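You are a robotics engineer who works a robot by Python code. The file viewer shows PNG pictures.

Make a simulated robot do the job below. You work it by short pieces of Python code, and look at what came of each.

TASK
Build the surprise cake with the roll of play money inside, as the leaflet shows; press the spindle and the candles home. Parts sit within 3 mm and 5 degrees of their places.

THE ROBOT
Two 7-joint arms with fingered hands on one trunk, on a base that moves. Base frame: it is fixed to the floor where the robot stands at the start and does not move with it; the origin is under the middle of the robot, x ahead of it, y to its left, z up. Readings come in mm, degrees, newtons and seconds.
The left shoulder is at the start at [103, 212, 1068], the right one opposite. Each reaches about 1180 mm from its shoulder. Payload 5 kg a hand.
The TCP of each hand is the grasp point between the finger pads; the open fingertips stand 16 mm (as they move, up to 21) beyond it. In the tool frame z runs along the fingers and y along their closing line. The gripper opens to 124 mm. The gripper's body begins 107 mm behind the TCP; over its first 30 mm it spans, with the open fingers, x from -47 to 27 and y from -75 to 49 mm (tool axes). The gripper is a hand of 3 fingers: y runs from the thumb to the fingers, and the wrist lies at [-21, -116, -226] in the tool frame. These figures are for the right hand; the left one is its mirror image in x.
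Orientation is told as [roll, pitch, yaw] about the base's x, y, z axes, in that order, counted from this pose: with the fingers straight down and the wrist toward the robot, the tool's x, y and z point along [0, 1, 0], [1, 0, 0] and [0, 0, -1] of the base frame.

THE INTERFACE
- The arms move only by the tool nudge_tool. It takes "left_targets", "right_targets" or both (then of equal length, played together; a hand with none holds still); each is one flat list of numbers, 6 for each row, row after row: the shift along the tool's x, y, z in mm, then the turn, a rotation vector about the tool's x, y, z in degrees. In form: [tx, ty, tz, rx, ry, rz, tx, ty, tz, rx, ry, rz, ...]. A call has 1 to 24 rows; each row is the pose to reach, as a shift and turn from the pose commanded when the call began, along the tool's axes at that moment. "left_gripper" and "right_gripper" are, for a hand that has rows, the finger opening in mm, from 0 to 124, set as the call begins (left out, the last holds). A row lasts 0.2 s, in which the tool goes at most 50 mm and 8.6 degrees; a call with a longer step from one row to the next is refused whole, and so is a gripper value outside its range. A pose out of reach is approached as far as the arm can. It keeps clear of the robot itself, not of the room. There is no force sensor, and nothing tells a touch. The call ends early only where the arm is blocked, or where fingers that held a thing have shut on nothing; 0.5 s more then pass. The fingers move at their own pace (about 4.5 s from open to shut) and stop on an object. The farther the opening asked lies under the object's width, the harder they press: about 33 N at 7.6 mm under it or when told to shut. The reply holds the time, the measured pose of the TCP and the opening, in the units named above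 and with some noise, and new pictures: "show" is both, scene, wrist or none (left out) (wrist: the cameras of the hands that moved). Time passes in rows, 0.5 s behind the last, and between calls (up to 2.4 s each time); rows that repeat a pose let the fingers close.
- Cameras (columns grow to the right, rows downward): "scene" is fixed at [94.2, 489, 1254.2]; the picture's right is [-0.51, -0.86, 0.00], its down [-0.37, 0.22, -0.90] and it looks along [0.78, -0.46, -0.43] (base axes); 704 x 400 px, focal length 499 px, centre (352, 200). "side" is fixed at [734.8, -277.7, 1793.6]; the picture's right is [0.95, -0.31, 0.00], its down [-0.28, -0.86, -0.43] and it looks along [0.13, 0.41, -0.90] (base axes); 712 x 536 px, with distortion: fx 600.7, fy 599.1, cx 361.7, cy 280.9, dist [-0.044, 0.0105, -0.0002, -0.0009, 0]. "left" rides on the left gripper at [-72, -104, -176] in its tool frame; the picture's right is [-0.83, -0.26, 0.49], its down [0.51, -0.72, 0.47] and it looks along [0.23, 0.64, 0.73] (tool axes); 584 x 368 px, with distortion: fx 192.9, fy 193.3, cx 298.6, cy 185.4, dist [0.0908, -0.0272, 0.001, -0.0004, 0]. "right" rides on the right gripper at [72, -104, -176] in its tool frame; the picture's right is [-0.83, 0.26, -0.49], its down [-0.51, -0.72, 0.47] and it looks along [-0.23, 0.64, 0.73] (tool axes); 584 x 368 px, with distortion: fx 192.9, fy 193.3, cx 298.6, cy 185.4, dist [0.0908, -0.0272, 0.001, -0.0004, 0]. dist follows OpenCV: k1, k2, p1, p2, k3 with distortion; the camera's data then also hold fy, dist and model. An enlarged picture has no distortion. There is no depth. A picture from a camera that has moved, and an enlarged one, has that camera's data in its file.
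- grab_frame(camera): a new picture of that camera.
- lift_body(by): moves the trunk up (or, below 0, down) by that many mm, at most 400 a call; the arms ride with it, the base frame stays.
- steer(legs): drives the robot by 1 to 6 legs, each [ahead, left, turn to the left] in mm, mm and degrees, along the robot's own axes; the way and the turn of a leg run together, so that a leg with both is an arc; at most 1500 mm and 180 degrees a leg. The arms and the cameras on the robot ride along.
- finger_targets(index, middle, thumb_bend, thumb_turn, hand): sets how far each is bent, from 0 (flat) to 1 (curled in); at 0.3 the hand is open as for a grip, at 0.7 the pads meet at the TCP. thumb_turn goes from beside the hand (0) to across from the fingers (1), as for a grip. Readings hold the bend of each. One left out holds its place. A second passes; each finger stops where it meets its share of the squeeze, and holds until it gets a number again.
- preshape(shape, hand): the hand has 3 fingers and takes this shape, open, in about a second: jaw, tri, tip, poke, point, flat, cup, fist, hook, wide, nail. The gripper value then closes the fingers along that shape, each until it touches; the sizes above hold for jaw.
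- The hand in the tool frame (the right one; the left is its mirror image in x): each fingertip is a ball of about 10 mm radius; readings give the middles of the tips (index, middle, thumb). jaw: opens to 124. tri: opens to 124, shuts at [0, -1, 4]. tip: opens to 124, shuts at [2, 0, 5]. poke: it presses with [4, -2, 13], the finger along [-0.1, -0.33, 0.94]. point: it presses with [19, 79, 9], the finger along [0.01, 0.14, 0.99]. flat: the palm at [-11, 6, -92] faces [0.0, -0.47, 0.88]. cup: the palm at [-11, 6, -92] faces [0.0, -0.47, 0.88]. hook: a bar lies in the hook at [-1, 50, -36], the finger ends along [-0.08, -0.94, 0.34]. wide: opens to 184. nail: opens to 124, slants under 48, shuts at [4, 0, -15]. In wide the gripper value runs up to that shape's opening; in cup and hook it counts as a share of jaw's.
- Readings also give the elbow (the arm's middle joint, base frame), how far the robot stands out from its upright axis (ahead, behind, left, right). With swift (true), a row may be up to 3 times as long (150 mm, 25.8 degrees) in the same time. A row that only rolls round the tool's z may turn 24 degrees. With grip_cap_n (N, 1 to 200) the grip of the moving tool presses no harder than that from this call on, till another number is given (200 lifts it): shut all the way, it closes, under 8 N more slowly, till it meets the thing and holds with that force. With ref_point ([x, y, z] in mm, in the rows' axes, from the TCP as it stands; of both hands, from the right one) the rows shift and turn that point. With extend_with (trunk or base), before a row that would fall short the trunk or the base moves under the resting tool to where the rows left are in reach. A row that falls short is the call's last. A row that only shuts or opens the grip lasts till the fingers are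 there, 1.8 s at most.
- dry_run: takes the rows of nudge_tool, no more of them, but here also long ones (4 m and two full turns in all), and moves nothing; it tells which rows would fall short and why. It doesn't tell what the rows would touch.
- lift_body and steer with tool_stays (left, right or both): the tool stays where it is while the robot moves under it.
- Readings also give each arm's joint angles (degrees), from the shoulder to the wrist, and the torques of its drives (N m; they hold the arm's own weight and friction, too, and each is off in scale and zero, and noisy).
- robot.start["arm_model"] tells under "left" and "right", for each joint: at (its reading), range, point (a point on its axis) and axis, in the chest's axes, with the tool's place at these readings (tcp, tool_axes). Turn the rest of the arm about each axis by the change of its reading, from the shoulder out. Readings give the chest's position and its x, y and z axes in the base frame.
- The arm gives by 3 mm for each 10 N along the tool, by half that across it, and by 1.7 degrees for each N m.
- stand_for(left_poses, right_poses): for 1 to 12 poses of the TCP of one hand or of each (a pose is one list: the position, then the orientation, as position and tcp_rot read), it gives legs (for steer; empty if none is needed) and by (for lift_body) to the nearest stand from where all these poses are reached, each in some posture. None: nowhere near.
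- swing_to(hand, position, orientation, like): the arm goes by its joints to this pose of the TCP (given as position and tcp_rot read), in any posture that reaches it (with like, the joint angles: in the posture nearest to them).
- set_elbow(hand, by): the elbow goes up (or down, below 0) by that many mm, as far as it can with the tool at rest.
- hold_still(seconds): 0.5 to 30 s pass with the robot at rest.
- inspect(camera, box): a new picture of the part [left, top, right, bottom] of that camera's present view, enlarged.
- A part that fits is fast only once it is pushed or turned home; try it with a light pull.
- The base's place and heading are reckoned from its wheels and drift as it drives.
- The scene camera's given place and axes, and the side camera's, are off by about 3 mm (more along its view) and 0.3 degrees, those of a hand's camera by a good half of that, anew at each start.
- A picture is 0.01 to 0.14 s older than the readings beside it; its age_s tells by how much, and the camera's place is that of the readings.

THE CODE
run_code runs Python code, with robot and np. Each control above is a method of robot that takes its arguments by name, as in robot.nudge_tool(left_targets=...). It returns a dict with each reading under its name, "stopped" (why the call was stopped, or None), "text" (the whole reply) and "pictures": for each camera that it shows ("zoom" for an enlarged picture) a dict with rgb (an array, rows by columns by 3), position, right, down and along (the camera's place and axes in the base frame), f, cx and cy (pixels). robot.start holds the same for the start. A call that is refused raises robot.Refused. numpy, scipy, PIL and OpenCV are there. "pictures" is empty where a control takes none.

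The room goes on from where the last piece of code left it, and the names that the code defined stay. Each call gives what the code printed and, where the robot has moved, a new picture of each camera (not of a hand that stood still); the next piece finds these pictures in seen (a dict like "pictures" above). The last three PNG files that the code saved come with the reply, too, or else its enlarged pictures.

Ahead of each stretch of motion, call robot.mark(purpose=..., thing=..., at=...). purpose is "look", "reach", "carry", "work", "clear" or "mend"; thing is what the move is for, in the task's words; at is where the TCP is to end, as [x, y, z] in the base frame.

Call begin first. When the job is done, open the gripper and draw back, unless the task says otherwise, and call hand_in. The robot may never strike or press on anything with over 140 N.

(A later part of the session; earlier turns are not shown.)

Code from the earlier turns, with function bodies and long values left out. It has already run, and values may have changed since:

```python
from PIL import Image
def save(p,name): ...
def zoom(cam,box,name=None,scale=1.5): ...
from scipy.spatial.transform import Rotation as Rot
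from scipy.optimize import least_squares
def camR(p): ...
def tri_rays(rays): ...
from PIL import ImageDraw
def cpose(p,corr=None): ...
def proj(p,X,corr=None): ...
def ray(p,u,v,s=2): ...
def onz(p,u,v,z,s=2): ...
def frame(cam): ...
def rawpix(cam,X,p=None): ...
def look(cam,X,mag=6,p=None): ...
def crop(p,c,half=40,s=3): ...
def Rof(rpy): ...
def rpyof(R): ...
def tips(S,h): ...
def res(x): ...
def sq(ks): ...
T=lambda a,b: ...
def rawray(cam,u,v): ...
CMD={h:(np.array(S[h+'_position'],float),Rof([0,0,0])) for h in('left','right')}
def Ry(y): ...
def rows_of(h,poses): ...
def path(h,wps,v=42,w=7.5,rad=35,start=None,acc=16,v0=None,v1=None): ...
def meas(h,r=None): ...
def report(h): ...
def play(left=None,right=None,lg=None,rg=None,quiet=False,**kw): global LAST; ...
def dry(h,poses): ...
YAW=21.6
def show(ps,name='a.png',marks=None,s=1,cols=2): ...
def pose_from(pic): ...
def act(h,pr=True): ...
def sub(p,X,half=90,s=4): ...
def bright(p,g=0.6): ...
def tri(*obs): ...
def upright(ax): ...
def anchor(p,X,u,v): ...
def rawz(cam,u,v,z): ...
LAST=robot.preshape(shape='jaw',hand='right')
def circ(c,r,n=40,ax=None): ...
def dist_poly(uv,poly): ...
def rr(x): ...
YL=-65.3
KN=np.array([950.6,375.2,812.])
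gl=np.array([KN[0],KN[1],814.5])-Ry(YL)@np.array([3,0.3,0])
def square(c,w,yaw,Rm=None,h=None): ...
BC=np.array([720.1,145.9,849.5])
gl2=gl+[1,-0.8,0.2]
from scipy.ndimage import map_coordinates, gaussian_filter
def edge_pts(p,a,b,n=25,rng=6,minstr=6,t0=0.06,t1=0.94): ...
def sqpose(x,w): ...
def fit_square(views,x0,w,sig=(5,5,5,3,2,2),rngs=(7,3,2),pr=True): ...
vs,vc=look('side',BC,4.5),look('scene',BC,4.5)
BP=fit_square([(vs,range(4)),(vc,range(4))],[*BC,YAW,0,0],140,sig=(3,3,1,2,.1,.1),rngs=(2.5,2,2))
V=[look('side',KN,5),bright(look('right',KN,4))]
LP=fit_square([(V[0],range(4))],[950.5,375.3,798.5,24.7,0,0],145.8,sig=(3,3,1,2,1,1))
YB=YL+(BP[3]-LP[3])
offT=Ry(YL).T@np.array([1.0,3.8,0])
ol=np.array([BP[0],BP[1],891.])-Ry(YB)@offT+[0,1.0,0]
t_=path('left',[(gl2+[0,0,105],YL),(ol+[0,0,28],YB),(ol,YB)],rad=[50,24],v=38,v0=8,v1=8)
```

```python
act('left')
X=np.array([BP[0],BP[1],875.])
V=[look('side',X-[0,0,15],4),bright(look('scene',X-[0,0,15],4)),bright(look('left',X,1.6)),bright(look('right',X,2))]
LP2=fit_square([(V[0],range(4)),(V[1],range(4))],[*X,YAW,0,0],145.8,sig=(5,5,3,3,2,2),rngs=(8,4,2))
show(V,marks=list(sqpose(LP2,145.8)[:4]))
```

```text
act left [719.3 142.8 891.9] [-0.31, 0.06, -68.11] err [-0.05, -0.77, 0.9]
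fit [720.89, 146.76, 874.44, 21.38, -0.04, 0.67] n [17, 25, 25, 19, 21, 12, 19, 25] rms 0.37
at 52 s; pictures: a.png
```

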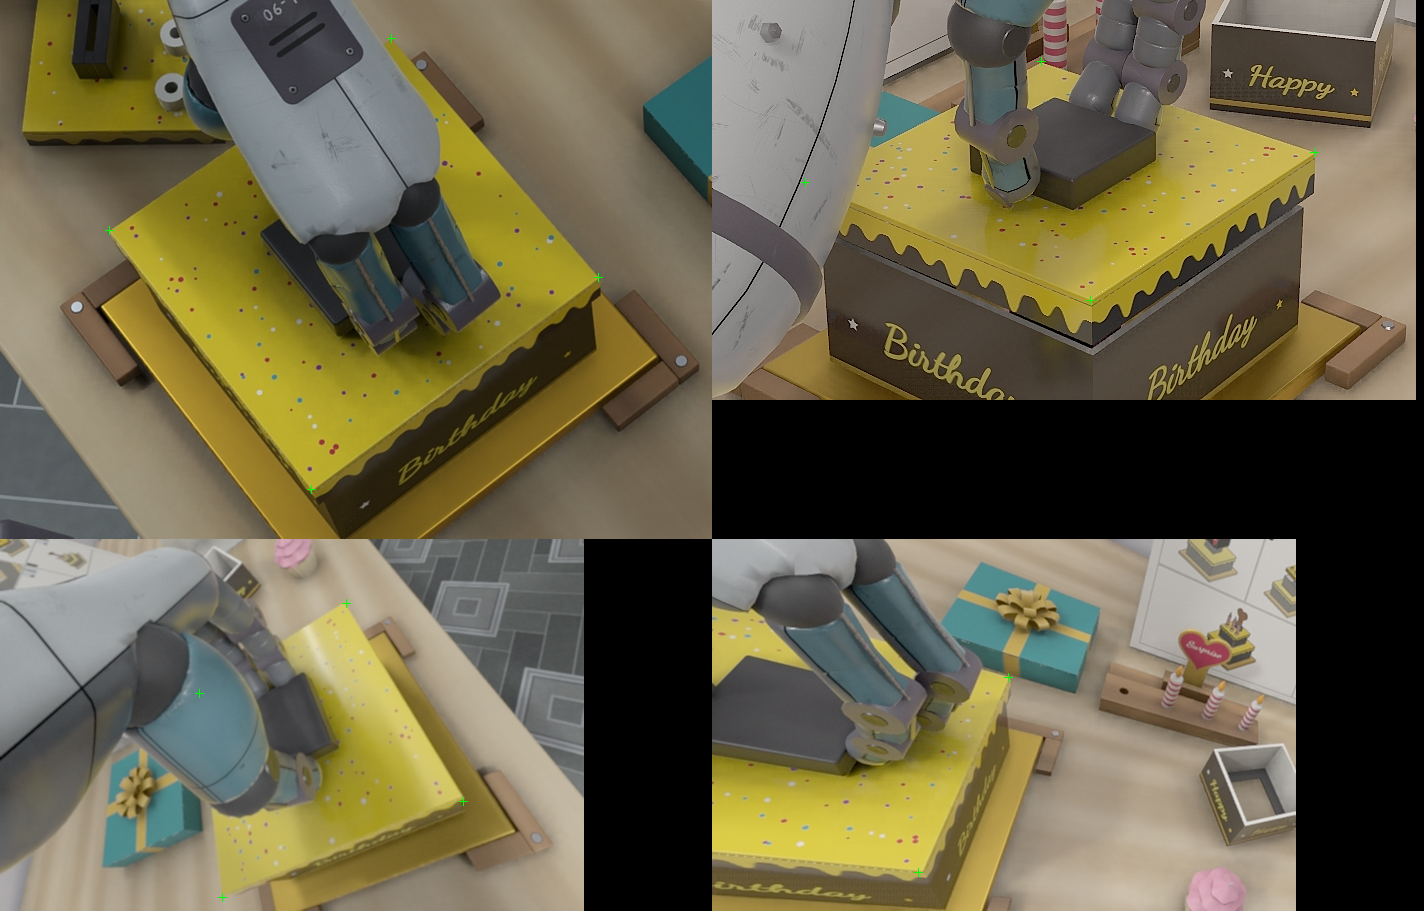

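```python
Rl=Rot.from_rotvec([0.03,-0.7,0.25],degrees=True).as_matrix()@Ry(YB)
ol2=ol+[-0.5,-0.45,0]
play(left=[(ol2-[0,0,z],Rl) for z in(1.5,4,6,8,10)])
X=np.array([BP[0],BP[1],864.5])
V=[look('side',X-[0,0,15],4),bright(look('scene',X-[0,0,15],4))]
LP3=fit_square([(V[0],range(4)),(V[1],range(4))],[*X,YAW,0,0],145.8,sig=(5,5,3,3,2,2),rngs=(8,4,2))
if LP3[2]<865.7 and np.abs(LP3[4:]).max()<0.9:
    play(left=[(ol2-[0,0,z],Rl) for z in(13,17,20,22,23)])
    X=np.array([BP[0],BP[1],853])
    V=[look('side',X-[0,0,15],4),bright(look('scene',X-[0,0,15],4))]
    LP3=fit_square([(V[0],range(4)),(V[1],range(4))],[*X,YAW,0,0],145.8,sig=(5,5,3,3,2,2),rngs=(8,4,2))
show(V,marks=list(sqpose(LP3,145.8)[:4]))
```

```text
left t 52.9 pos [720.  144.  880.4] rot [0.5, -0.2, -68.2] err [1.19, 0.89, -0.6] w 46.5 tips [[-8.7, 31.7, 5.1], [15.8, 32.0, 4.9], [-0.8, -37.3, 4.2]] stop None
fit [720.85, 146.46, 863.51, 21.85, -0.25, 0.25] n [18, 25, 25, 14, 19, 12, 18, 25] rms 0.38
left t 53.9 pos [716.6 143.8 869.2] rot [0.6, -0.3, -68.0] err [-2.21, 0.69, 1.2] w 46.5 tips [[-8.7, 31.7, 5.1], [14.2, 31.1, 5.6], [0.1, -36.7, 3.5]] stop None
fit [720.4, 146.84, 852.39, 21.5, -0.14, -0.21] n [11, 25, 25, 6, 20, 14, 17, 25] rms 0.33
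at 54 s; pictures: scene, left, side, a.png
```

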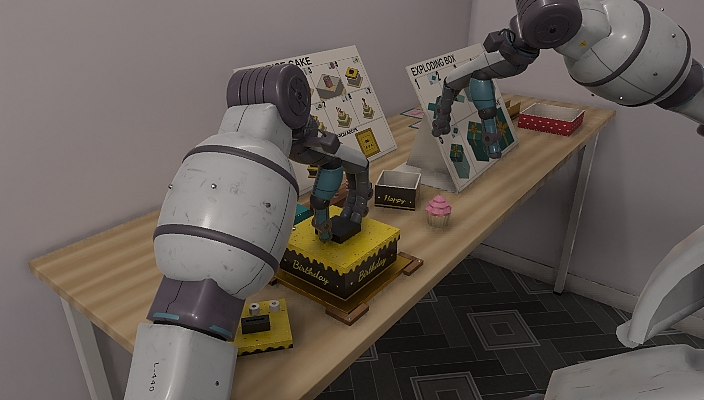

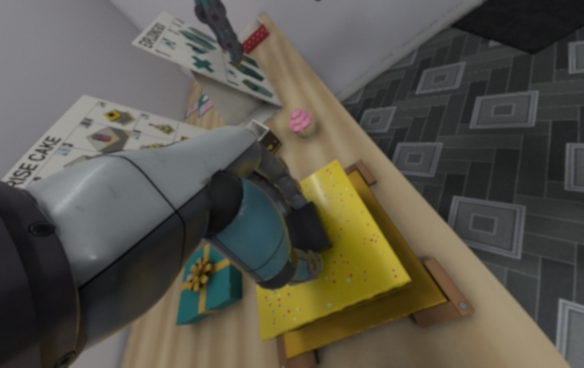

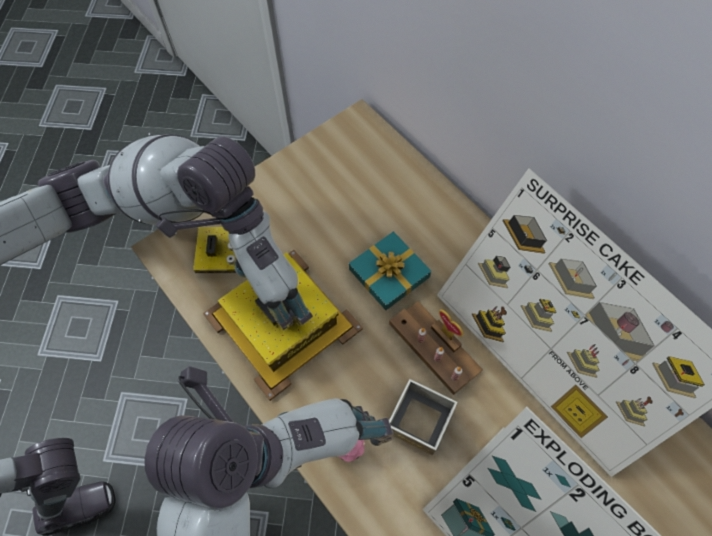

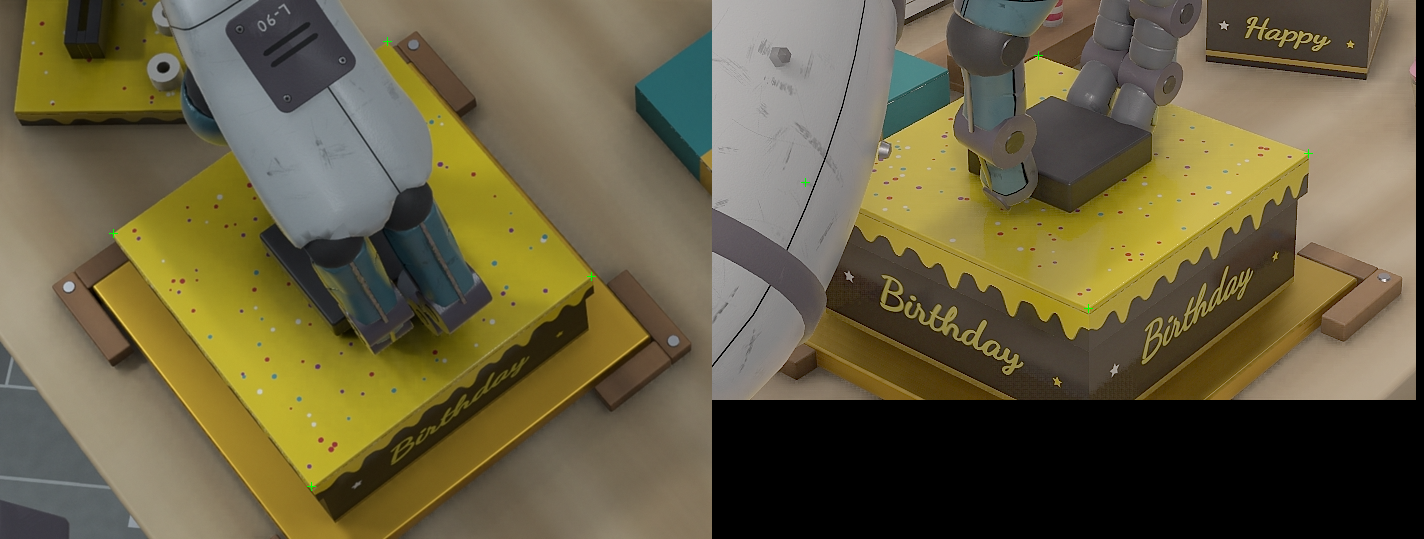

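```python
YT=-44.9
TC=np.array([894.2,-98.2,829.9])
gt=np.array([TC[0],TC[1],822.])-Ry(YT)@np.array([-3,-1.5,0])
lpark=np.array([700,385,1000.])
c0=CMD['left'][0].copy()
robot.mark(purpose='clear',thing='big lid',at=lpark.tolist())
play(left=[(c0+[0,0,0.8],Rl)],lg=66,quiet=True)
robot.mark(purpose='reach',thing='small tier',at=gt.tolist())
tl_=path('left',[(c0+[0,0,70],Rl),(lpark,0)],rad=45,v0=12)
tr_=path('right',[(gt+[-10,5,120],YT),(gt+[0,0,32],YT)],rad=50,v=36,w=5.5)
print(len(tl_),len(tr_))
play(left=tl_,right=[CMD['right']]*2+tr_,rg=104,lg=110)
```

```text
13 12
left t 59.0 pos [697.7 386.6 999.4] rot [-0.1, 0.0, 0.1] err [-2.3, 1.6, -0.6] w 110.3 tips [[-8.7, 65.3, 5.2], [15.8, 65.3, 5.3], [0.8, -65.5, 2.5]] stop None
right t 59.0 pos [896.8 -95.7 854.7] rot [0.1, 0.0, -44.9] err [-0.58, 1.43, 0.7] w 104.4 tips [[8.7, 62.1, 5.0], [-15.4, 60.6, 5.2], [0.3, -63.1, 3.5]] stop None
at 59 s; pictures: scene, right, left, side
```

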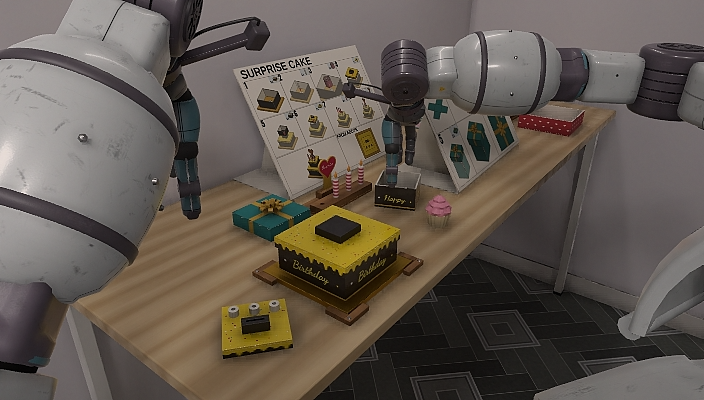

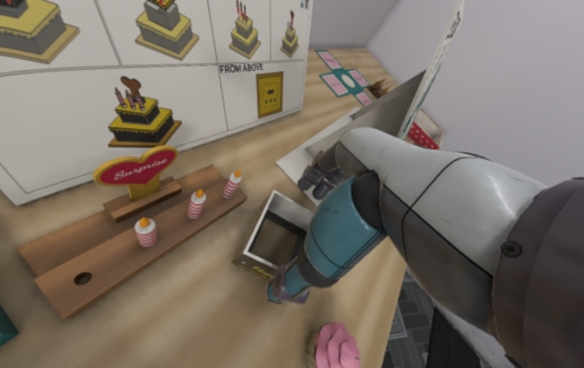

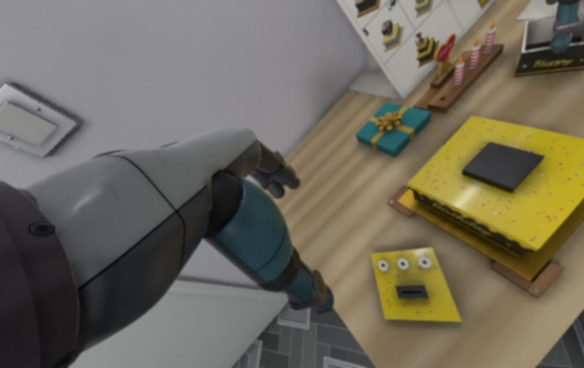

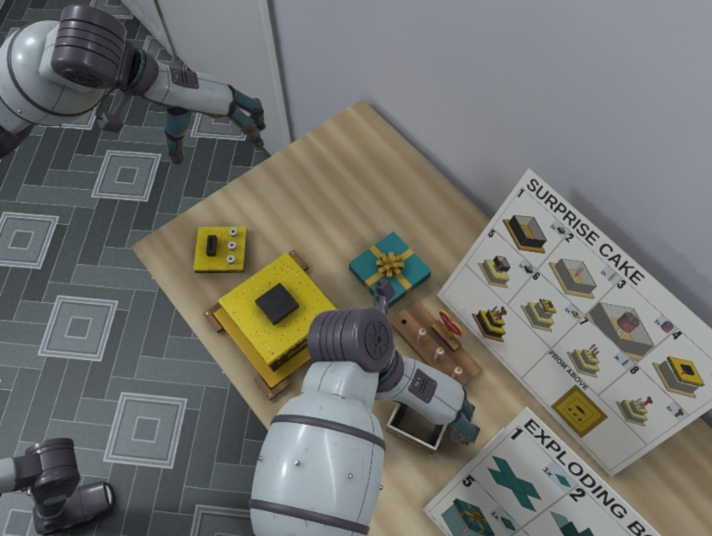

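```python
act('right')
X=np.array([BP[0],BP[1],853])
V=[look('side',X-[0,0,10],4.5),bright(look('scene',X-[0,0,10],4.5))]
LP4=fit_square([(V[0],range(4)),(V[1],range(4))],[*X,YAW,0,0],145.8,sig=(5,5,3,3,2,2),rngs=(5,3,2))
KP=fit_square([(V[0],[0,1]),(V[1],[1,2])],[*(LP4[:3]+[0,0,13.5]),LP4[3],0,0],53,sig=(2,2,2,1,.2,.2),rngs=(5,3,2))
V+=[bright(look('right',TC,2)),bright(look('side',TC,3))]
show(V,marks=list(sqpose(LP4,145.8)[:4])+list(sqpose(KP,53)[:4])+list(square(TC,86,45.1)[:4])+list(tips(LAST,'right')))
```

```text
act right [897.2 -95.  854.3] [0.15, 0.01, -44.97] err [-0.14, 2.12, 0.3]
fit [720.23, 147.01, 852.52, 21.64, -0.04, -0.21] n [25, 25, 16, 12, 25, 25, 25, 25] rms 0.30
fit [720.46, 147.02, 866.33, 21.62, -0.07, 0.03] n [25, 25, 25, 25] rms 0.11
at 59 s; pictures: a.png
```

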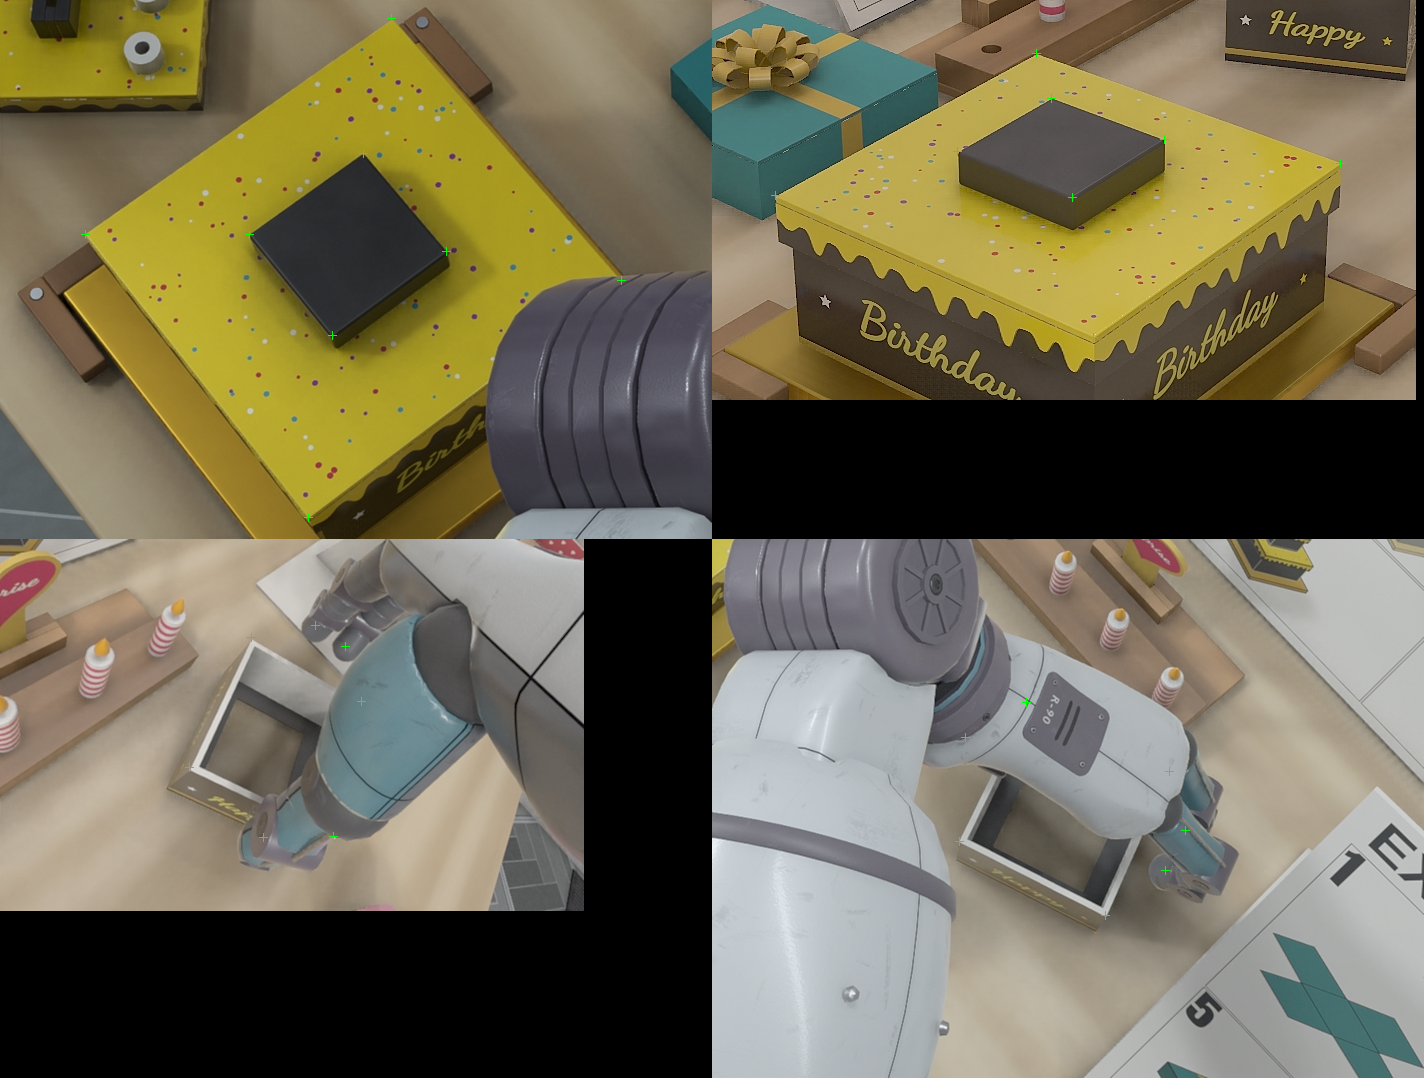

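```python
gt2=gt+[0.2,-1.2,0]
play(right=path('right',[(gt2,YT)],acc=12),rg=96,quiet=True)
play(right=[(gt2,YT)],rg=0,grip_cap_n=12)
assert 76<LAST['right_width']<88
YT2=YT+66.5
ot=np.array([KP[0],KP[1],915.])-Ry(YT2)@np.array([-3,-2,0])
robot.mark(purpose='carry',thing='small tier',at=(ot-[0,0,20]).tolist())
t_=path('right',[(gt2+[0,0,120],YT),(ot+[0,0,30],YT2),(ot,YT2)],rad=[45,24],v=38,v0=8,v1=8); print(len(t_))
play(right=t_)
```

```text
right t 61.4 pos [897.6 -98.1 822.4] rot [0.1, 0.0, -44.9] err [0.02, 0.23, 0.4] w 80.9 tips [[7.7, 50.1, 4.3], [-15.9, 51.2, 5.0], [-0.6, -50.8, 4.4]] stop None
16
right t 65.0 pos [719.4 151.6 913.4] rot [0.0, 0.0, 21.5] err [-1.82, 1.06, -1.6] w 79.0 tips [[7.7, 50.1, 4.3], [-15.9, 51.2, 5.0], [0.8, -50.8, 2.6]] stop None
at 65 s; pictures: scene, right, side
```

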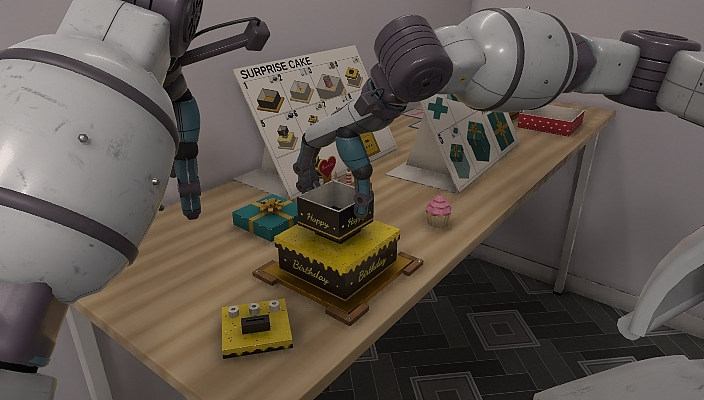

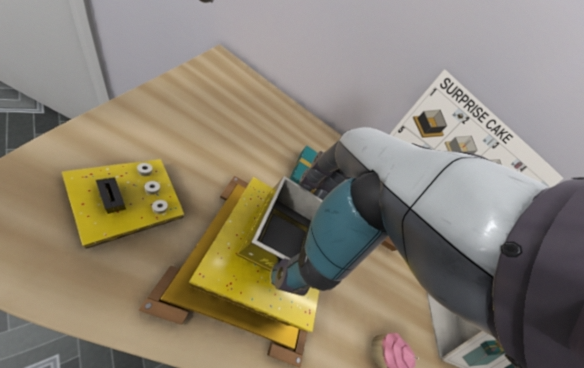

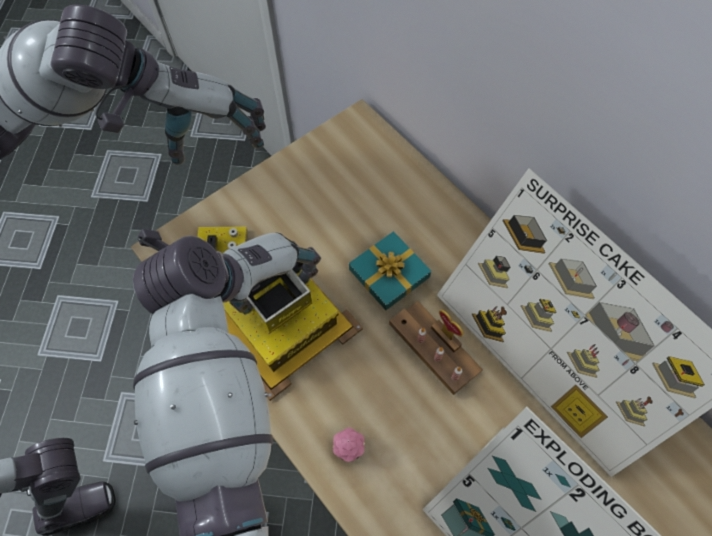

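```python
act('right')
X=np.array([KP[0],KP[1],923.])
V=[look('side',X-[0,0,25],5),bright(look('scene',X-[0,0,30],4.5))]
TP=fit_square([(V[0],range(4)),(V[1],range(4))],[*X,YAW,0,0],86,sig=(5,5,3,3,2,2),rngs=(5,2.5,2))
show(V,marks=list(sqpose(TP,86)[:4]))
```

```text
act right [720.9 151.9 913.7] [0.16, -0.06, 21.54] err [-0.3, 1.39, -1.29]
fit [720.1, 148.24, 922.69, 20.52, 0.04, 0.61] n [3, 0, 25, 4, 25, 25, 5, 12] rms 0.27
at 65 s; pictures: a.png
```

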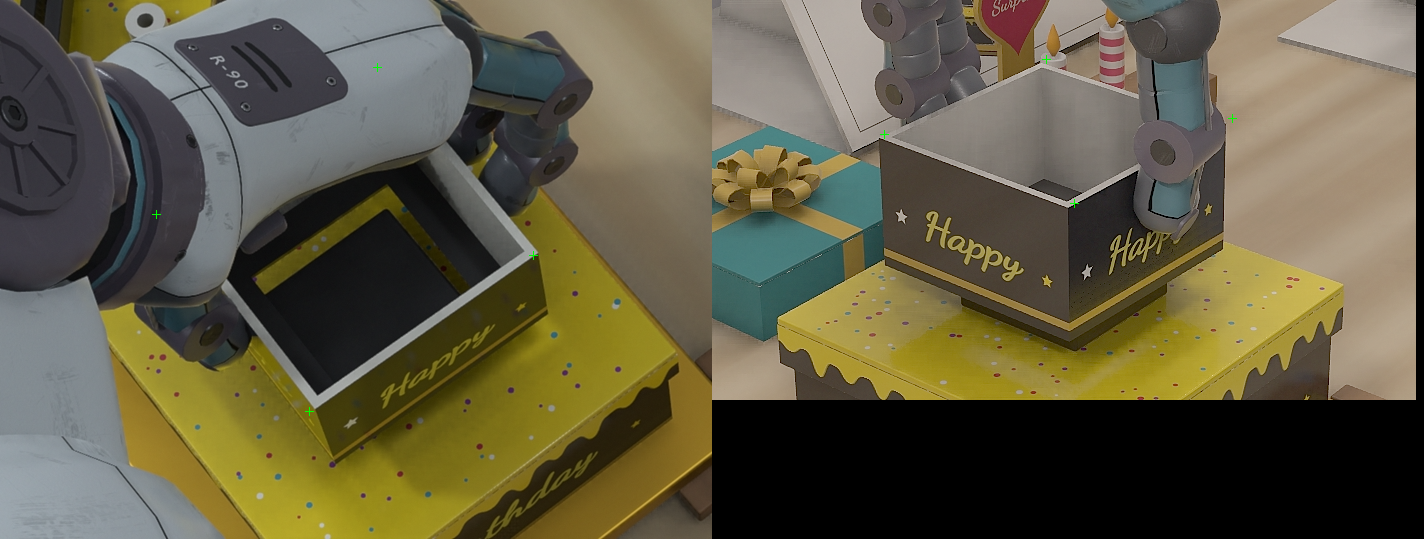

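```python
def boxpts(x,w,h):
    Rm=Rot.from_rotvec([x[4],x[5],0],degrees=True).as_matrix(); C=sqpose(x,w)[:4]
    return np.vstack([C,C-h*Rm[:,2]])
def fit_corners(obs,x0,w,h):
    s=least_squares(lambda x: np.concatenate([proj(p,boxpts(x,w,h)[i])-uv for p,i,uv in obs]),x0); print('corners',np.round(s.x,2).tolist(),s.fun); return s.x
TP=fit_corners([(V[0],3,(316,406)),(V[0],2,(538,254)),(V[0],7,(334,461)),(V[0],6,(547,313)),(V[1],1,(168,136)),(V[1],2,(329,60)),(V[1],0,(357,206)),(V[1],4,(356,336)),(V[1],5,(173,262)),(V[1],7,(511,249))],TP,86,50)
def fit_edges(views,x0,w,h,sig=(3,3,3,2,2,2),rngs=(2.5,2),model=None):
    model=model or (lambda x: boxpts(x,w,h))
    x=np.array(x0,float); x0=x.copy()
    for rng in rngs:
        C=model(x); E=[(p,i,j,edge_pts(p,C[i],C[j],rng=rng)) for p,ids in views for i,j in ids]
        def f(x):
            C=model(x); r=[(x-x0)/np.array(sig)]
            for p,i,j,pts in E:
                ua,ub=proj(p,C[i]),proj(p,C[j]); d=(ub-ua)/np.linalg.norm(ub-ua); e=(pts-ua)@np.array([-d[1],d[0]])
                r.append(np.sign(e)*np.sqrt(np.log1p((e/0.7)**2))*0.7)
            return np.concatenate(r)
        s=least_squares(f,x); x=s.x
    print('edges',np.round(x,2).tolist(),'n',[len(e[3]) for e in E],'rms %.2f'%np.sqrt(np.mean(s.fun[6:]**2))); return x
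TP=fit_edges([(V[0],[(2,3),(1,2),(3,0)]),(V[1],[(0,1),(1,2),(3,0),(4,5),(4,7),(1,5),(3,7)])],TP,86,50)
print('bottom',boxpts(TP,86,50)[4:].mean(0)-KP[:3])
```

```text
corners [721.9, 149.79, 921.98, 20.43, 0.59, 0.8] [-1.3  1.6  0.1 -1.8  0.5  1.6  0.4 -0.  -1.  -1.5  0.8  1.6 -1.3 -1.8  0.5  2.4 -0.2  0.3 -0.2 -1.2]
edges [721.69, 149.62, 921.95, 20.56, 1.39, 1.2] n [25, 15, 17, 25, 15, 1, 0, 8, 25, 25] rms 0.38
bottom [0.2 3.8 5.6]
at 65 s; pictures: none, as the robot has not moved
```

```python
def corner_sheet(items,half=30,s=4,cols=6,name='a.png'):
    out=[]
    for cam,X in items:
        out.append(bright(sub(look(cam,X,6),X,half,s),0.7))
    M=Image.new('RGB',(2*half*s*cols,2*half*s*((len(out)+cols-1)//cols)))
    for i,(p,(cam,X)) in enumerate(zip(out,items)):
        im=Image.fromarray(p['rgb']); u=proj(p,X)-.5; d=ImageDraw.Draw(im); d.ellipse([u[0]-1.5,u[1]-1.5,u[0]+1.5,u[1]+1.5],fill=(255,0,0)); d.text((2,2),str(i),fill=(255,0,0))
        M.paste(im,(2*half*s*(i%cols),2*half*s*(i//cols)))
    M.save(name); return out
C=boxpts(TP,86,50); ids=[('side',3),('side',2),('side',7),('side',6),('scene',1),('scene',2),('scene',0),('scene',4),('scene',5),('scene',7)]
CS=corner_sheet([(c,C[i]) for c,i in ids]+[('scene',boxpts(KP,53,13.8)[4]),('side',boxpts(KP,53,13.8)[1])])
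```

```text
at 65 s; pictures: a.png
```

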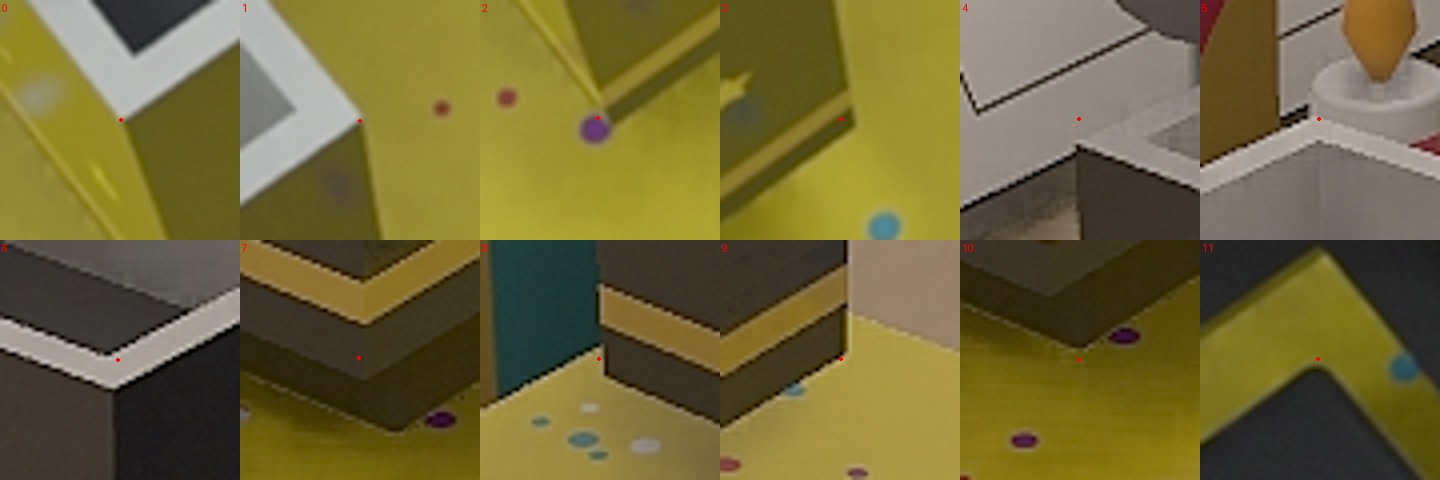

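```python
def sheet_obs(CS,ids,picks,cols=6,W=240): return [(CS[k],ids[k][1],(u-W*(k%cols),v-W*(k//cols))) for k,(u,v) in picks.items()]
TP=fit_corners(sheet_obs(CS,ids,{0:(124,123),1:(362,120),2:(611,129),3:(855,125),4:(1077,144),5:(1318,114),6:(115,391),7:(364,380),8:(604,375),9:(847,355)}),TP,86,50)
print('bottom',boxpts(TP,86,50)[4:].mean(0)-KP[:3])
```

```text
corners [721.8, 149.73, 920.98, 20.52, 0.32, 0.46] [-0.7 -2.7 -0.3 -1.5  1.3 -1.3  0.5  1.9  1.3 -1.7 -0.1  2.7  0.4  0.5  0.8  0.3  2.5 -1.2 -1.5  0.7]
bottom [0.9 3.  4.7]
at 65 s; pictures: none, as the robot has not moved
```

```python
Rt=Rot.from_rotvec([-0.35,-0.6,1.1],degrees=True).as_matrix()@Ry(YT2)
ot2=ot+[-1.3,-2.9,0]
play(right=[(ot2-[0,0,1],Rt),(ot2-[0,0,2.5],Rt)])
X=np.array([KP[0],KP[1],918.5])
x0=np.r_[X,21.6,0,-0.1]
C=boxpts(x0,86,50); ids=[('side',3),('side',2),('side',7),('side',6),('scene',1),('scene',2),('scene',0),('scene',4),('scene',5),('scene',7)]
CS=corner_sheet([(c,C[i]) for c,i in ids])
```

```text
right t 65.9 pos [720.5 147.9 910.9] rot [-0.5, -0.5, 22.7] err [0.58, 0.26, -1.6] w 79.2 tips [[7.7, 50.1, 4.3], [-15.9, 51.2, 5.0], [0.8, -50.8, 2.6]] stop None
at 66 s; pictures: scene, right, side, a.png
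```

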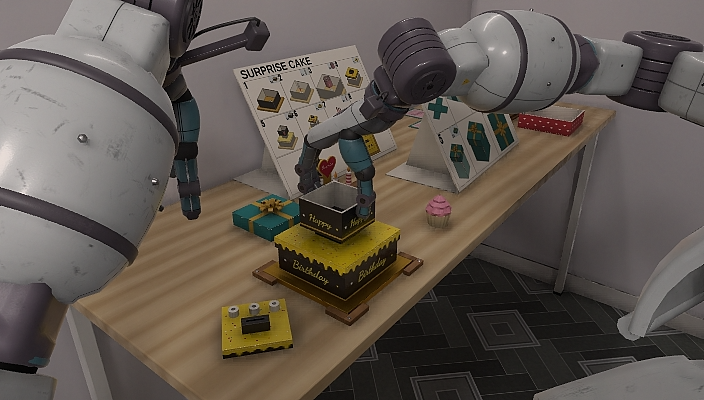

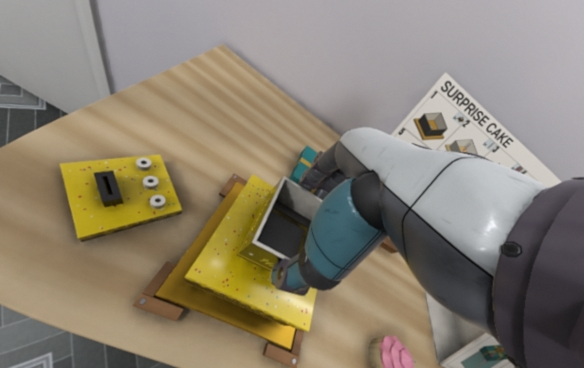

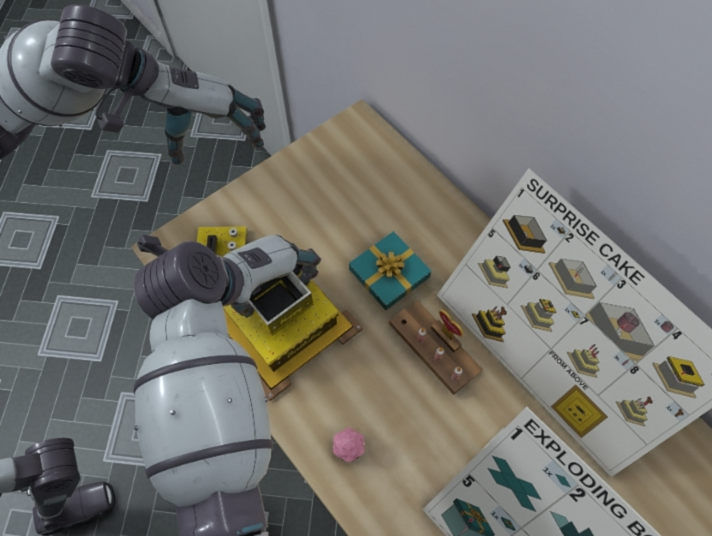

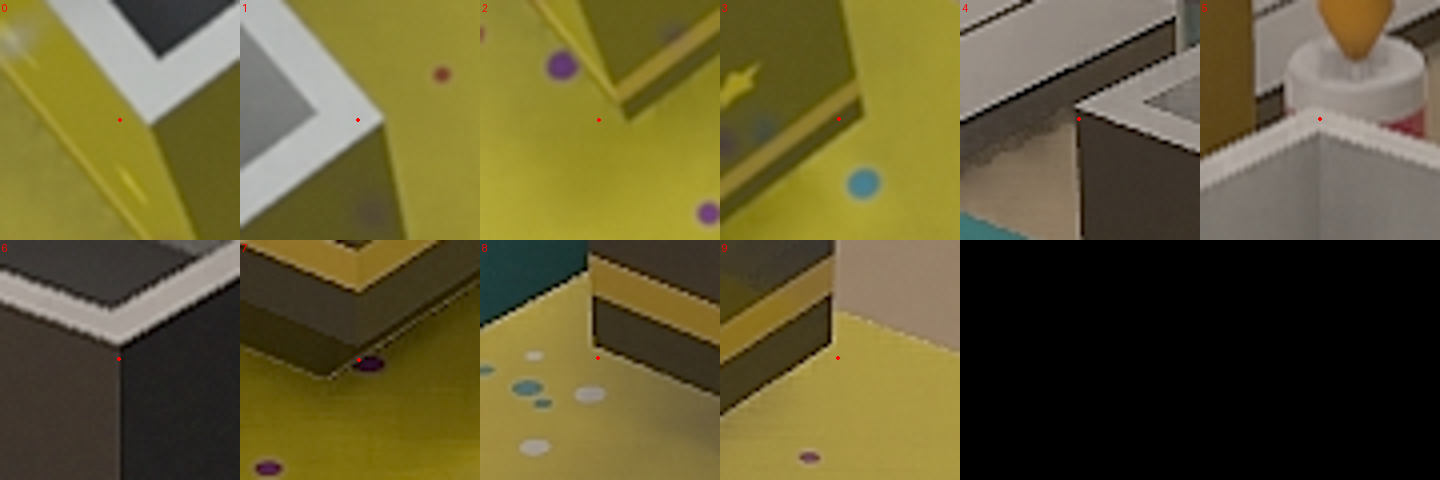

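```python
TP=fit_corners(sheet_obs(CS,ids,{0:(150,126),1:(384,118),2:(627,123),3:(864,116),4:(1077,106),5:(1321,105),6:(120,347),7:(358,346),8:(593,345),9:(832,342)}),x0,86,50)
bo=boxpts(TP,86,50)[4:].mean(0)-KP[:3]; print('bottom',bo)
V=[look('side',X-[0,0,25],5),bright(look('scene',X-[0,0,30],4.5))]
TPn=fit_edges([(V[0],[(2,3),(1,2),(3,0)]),(V[1],[(0,1),(3,0),(4,5),(4,7),(1,5),(3,7)])],TP,86,50,sig=(3,3,3,1,.3,.3),rngs=(3.5,2.5,2))
bo=boxpts(TPn,86,50)[4:].mean(0)-KP[:3]; print('bottom now',bo)
```

```text
corners [721.98, 146.32, 918.67, 21.76, 0.06, -0.3] [-1.7 -2.2 -0.2  0.8  1.2 -0.9  0.9  0.9  1.8 -0.1 -4.4  1.   0.2 -0.2 -0.2  0.1  3.5 -2.4  0.2  2.1]
bottom [ 1.8 -0.6  2.3]
edges [722.02, 146.42, 918.52, 21.79, 0.21, -0.14] n [25, 15, 17, 25, 13, 25, 24, 25, 24] rms 0.28
bottom now [ 1.7 -0.4  2.2]
at 66 s; pictures: 276_zoom.png, 277_zoom.png
```

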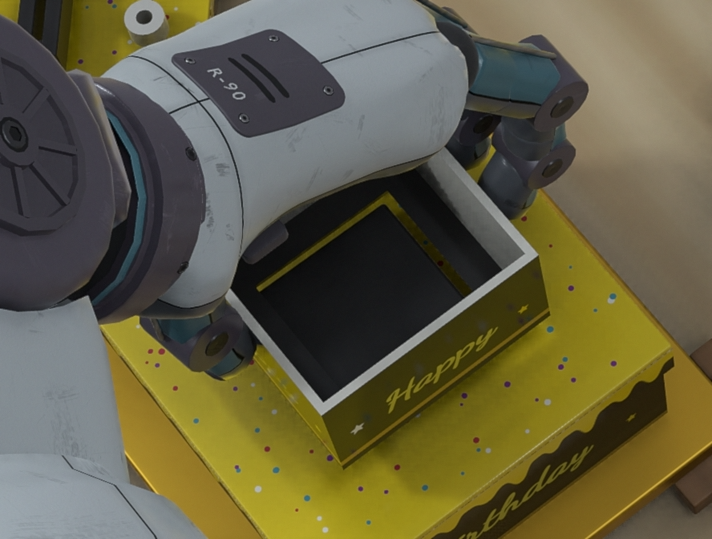

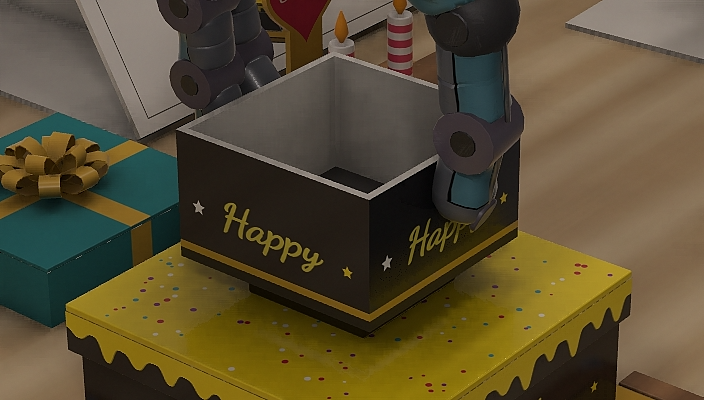

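```python
ot3=ot2+[-1.8,0.4,0]
play(right=[(ot3-[0,0,z],Rt) for z in(2.5,3.5,5.5,8)])
def tierfit(z):
    global V
    X=np.array([KP[0],KP[1],z])
    V=[look('side',X-[0,0,25],5),bright(look('scene',X-[0,0,30],4.5))]
    return fit_edges([(V[0],[(2,3),(1,2),(3,0)]),(V[1],[(0,1),(3,0),(4,5),(4,7),(1,5),(3,7)])],np.r_[X,21.7,0,0],86,50,sig=(3,3,3,1,1,1),rngs=(5,2.5,2))
x=tierfit(913)
if x[2]<914 and abs(x[4:]).max()<1 and LAST['right_position'][2]<CMD['right'][0][2]+1:
    play(right=[(ot3-[0,0,z],Rt) for z in(11,15,18,19.3)])
    x=tierfit(902.5)
show(V,marks=list(boxpts(x,86,50)))
```

```text
right t 67.0 pos [718.8 147.  907.1] rot [-0.5, -0.5, 22.7] err [0.68, -1.04, 0.1] w 79.2 tips [[7.7, 50.1, 4.3], [-15.9, 51.2, 5.0], [0.8, -50.8, 2.6]] stop None
edges [719.75, 145.45, 914.25, 22.06, 0.57, -0.08] n [25, 15, 16, 25, 12, 25, 25, 25, 22] rms 0.27
at 67 s; pictures: scene, right, side, a.png
```

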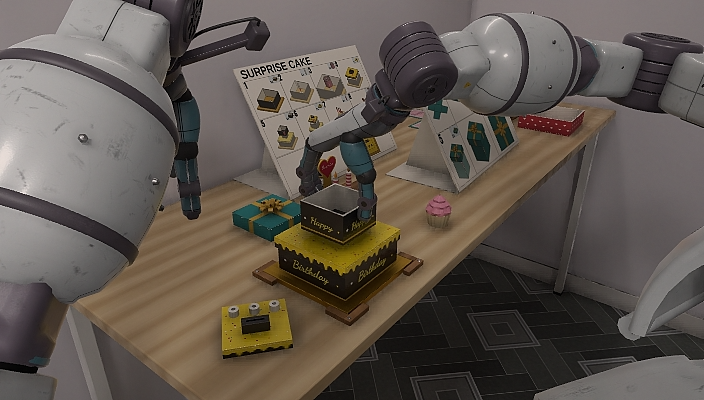

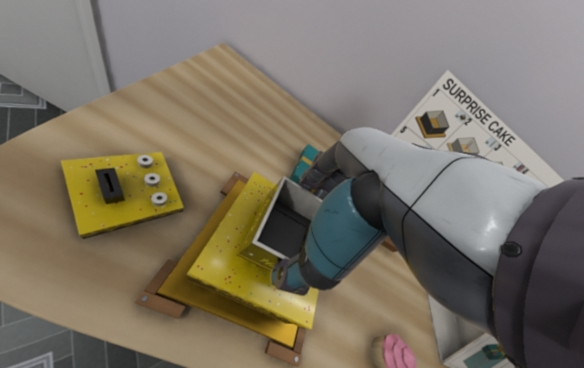

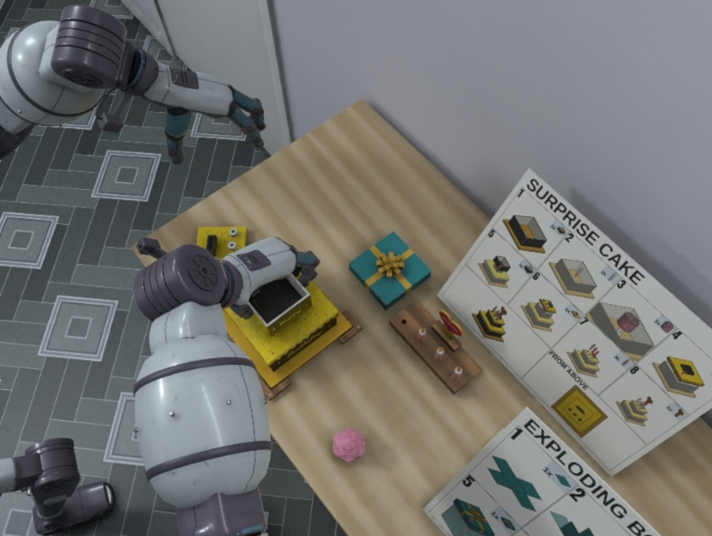

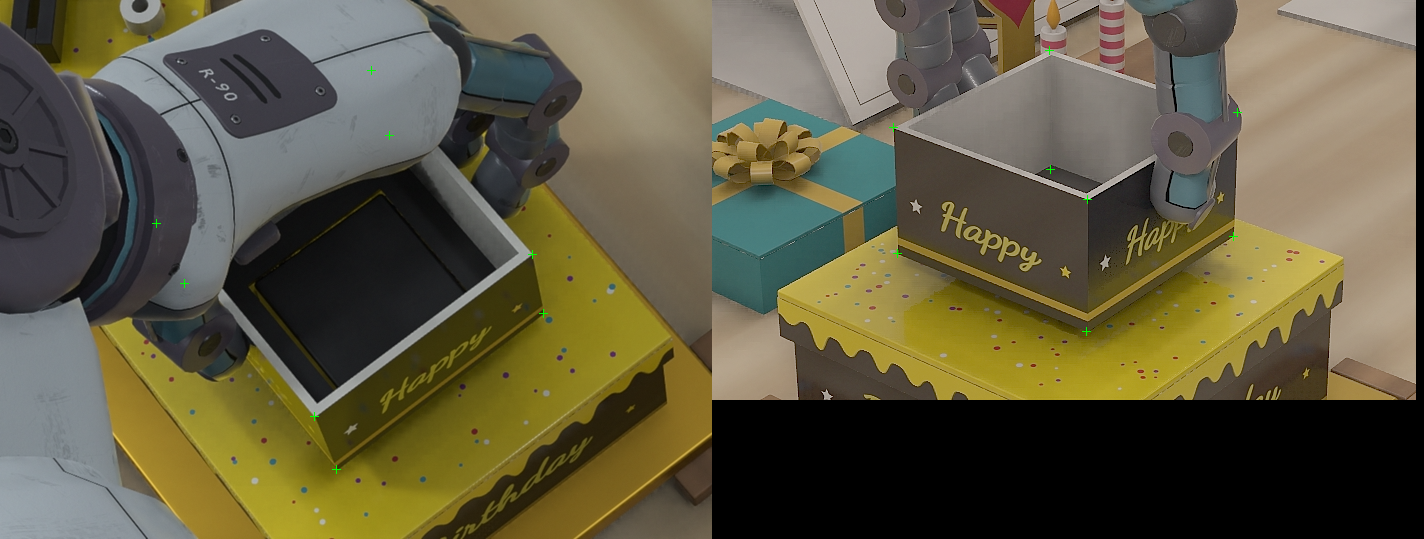

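```python
x=tierfit(913.7)
ot4=ot3+[0.3,0.7,0]
play(right=[(ot4-[0,0,z],Rt) for z in(10,13,16,18.5,20)])
x=tierfit(902.5)
show(V,marks=list(boxpts(x,86,50)))
```

```text
edges [719.74, 145.45, 914.26, 22.03, 0.6, -0.08] n [25, 15, 17, 25, 13, 25, 25, 25, 23] rms 0.28
right t 68.3 pos [718.2 148.6 895.5] rot [-0.5, -0.4, 22.7] err [-0.22, -0.14, 0.5] w 80.3 tips [[7.7, 50.1, 4.3], [-15.9, 51.2, 5.0], [-0.9, -51.0, 3.1]] stop None
edges [719.93, 146.62, 902.87, 22.82, 0.14, -0.26] n [25, 15, 16, 25, 12, 25, 25, 25, 21] rms 0.28
at 68 s; pictures: scene, right, side, a.png
```

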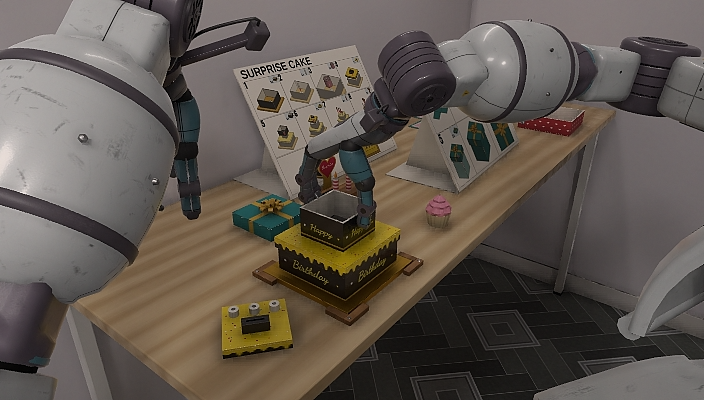

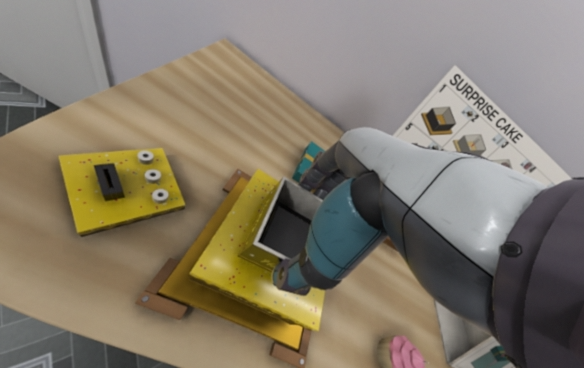

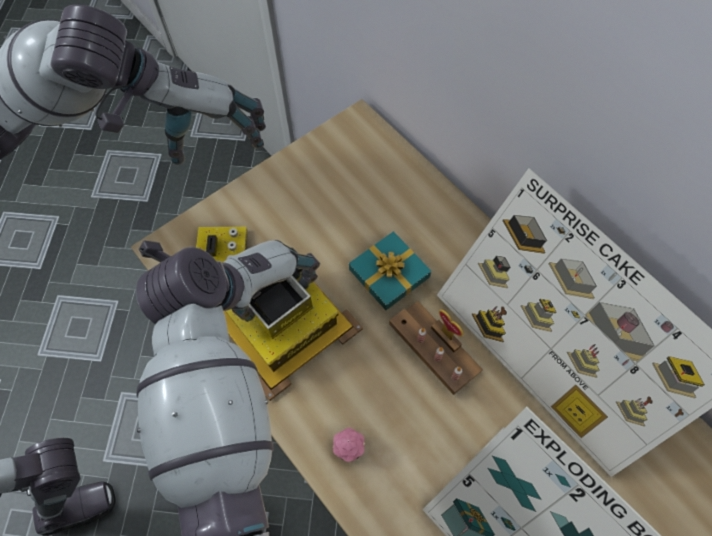

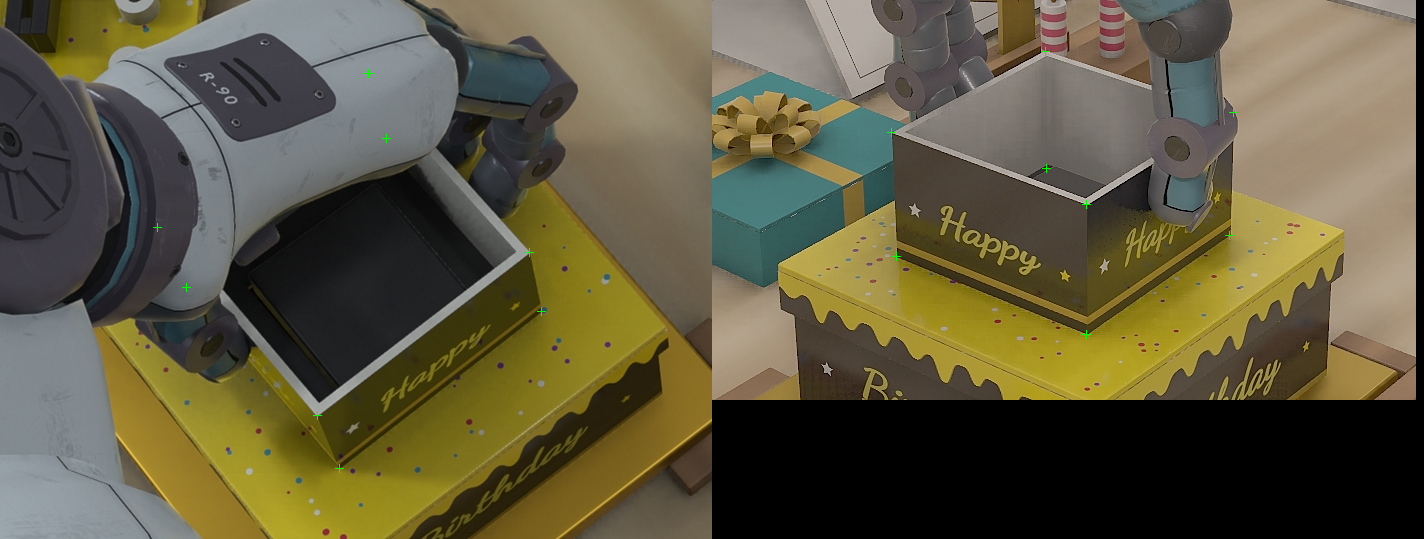

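```python
YS=72.8
SC=np.array([645.8,321.8,794.3])
gs=np.array([SC[0],SC[1],795.6])-Ry(YS)@np.array([3,-1.5,0])
CAN=[np.array([940.8,30.4,800.]),np.array([957.0,-10.3,800.]),np.array([973.3,-51.4,800.])]
rpark=CAN[2]+[-8,-2,135]
c0=CMD['right'][0].copy()
dry('right',[(c0+[0,0,65],Rt),(rpark,15),(CAN[2]+[0,0,37],15)])
robot.mark(purpose='clear',thing='small tier',at=rpark.tolist())
play(right=[(c0+[0,0,0.5],Rt)],rg=102,quiet=True)
robot.mark(purpose='reach',thing='small lid',at=gs.tolist())
tr_=path('right',[(c0+[0,0,70],Rt),(rpark,15)],rad=35,v0=14)
tl_=path('left',[(gs+[5,10,130],YS),(gs+[0,0,24],YS)],rad=50)
print(len(tl_),len(tr_))
play(left=[CMD['left']]*3+tl_,right=tr_,lg=108)
LAST=robot.preshape(shape='tip',hand='right'); report('left')
```

```text
every row is in reach
right fingertips at the last pose, as now bent (base frame): [[1020.0, -31.0, 832.0], [1027.0, -54.0, 832.0], [925.0, -66.0, 834.0]]
14 11
left t 73.6 pos [651.1 321.7 820.3] rot [0.2, -0.2, 72.6] err [1.99, -0.65, 0.7] w 109.0 tips [[-9.5, 63.7, 4.5], [15.5, 63.8, 4.5], [0.0, -65.1, 4.0]] stop None
right t 73.6 pos [964.7 -53.5 938. ] rot [-0.3, -0.1, 15.0] err [-0.6, -0.1, 3.0] w 101.0 tips [[7.9, 60.5, 5.2], [-15.8, 58.9, 4.4], [0.2, -62.2, 2.7]] stop None
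left t 74.5 pos [651.1 321.9 820.5] rot [-0.1, -0.1, 72.6] err [1.99, -0.45, 0.9] w 109.0 tips [[-9.5, 63.7, 4.5], [15.5, 63.8, 4.5], [0.0, -65.1, 4.0]] stop None
at 74 s; pictures: scene, right, left, side
```

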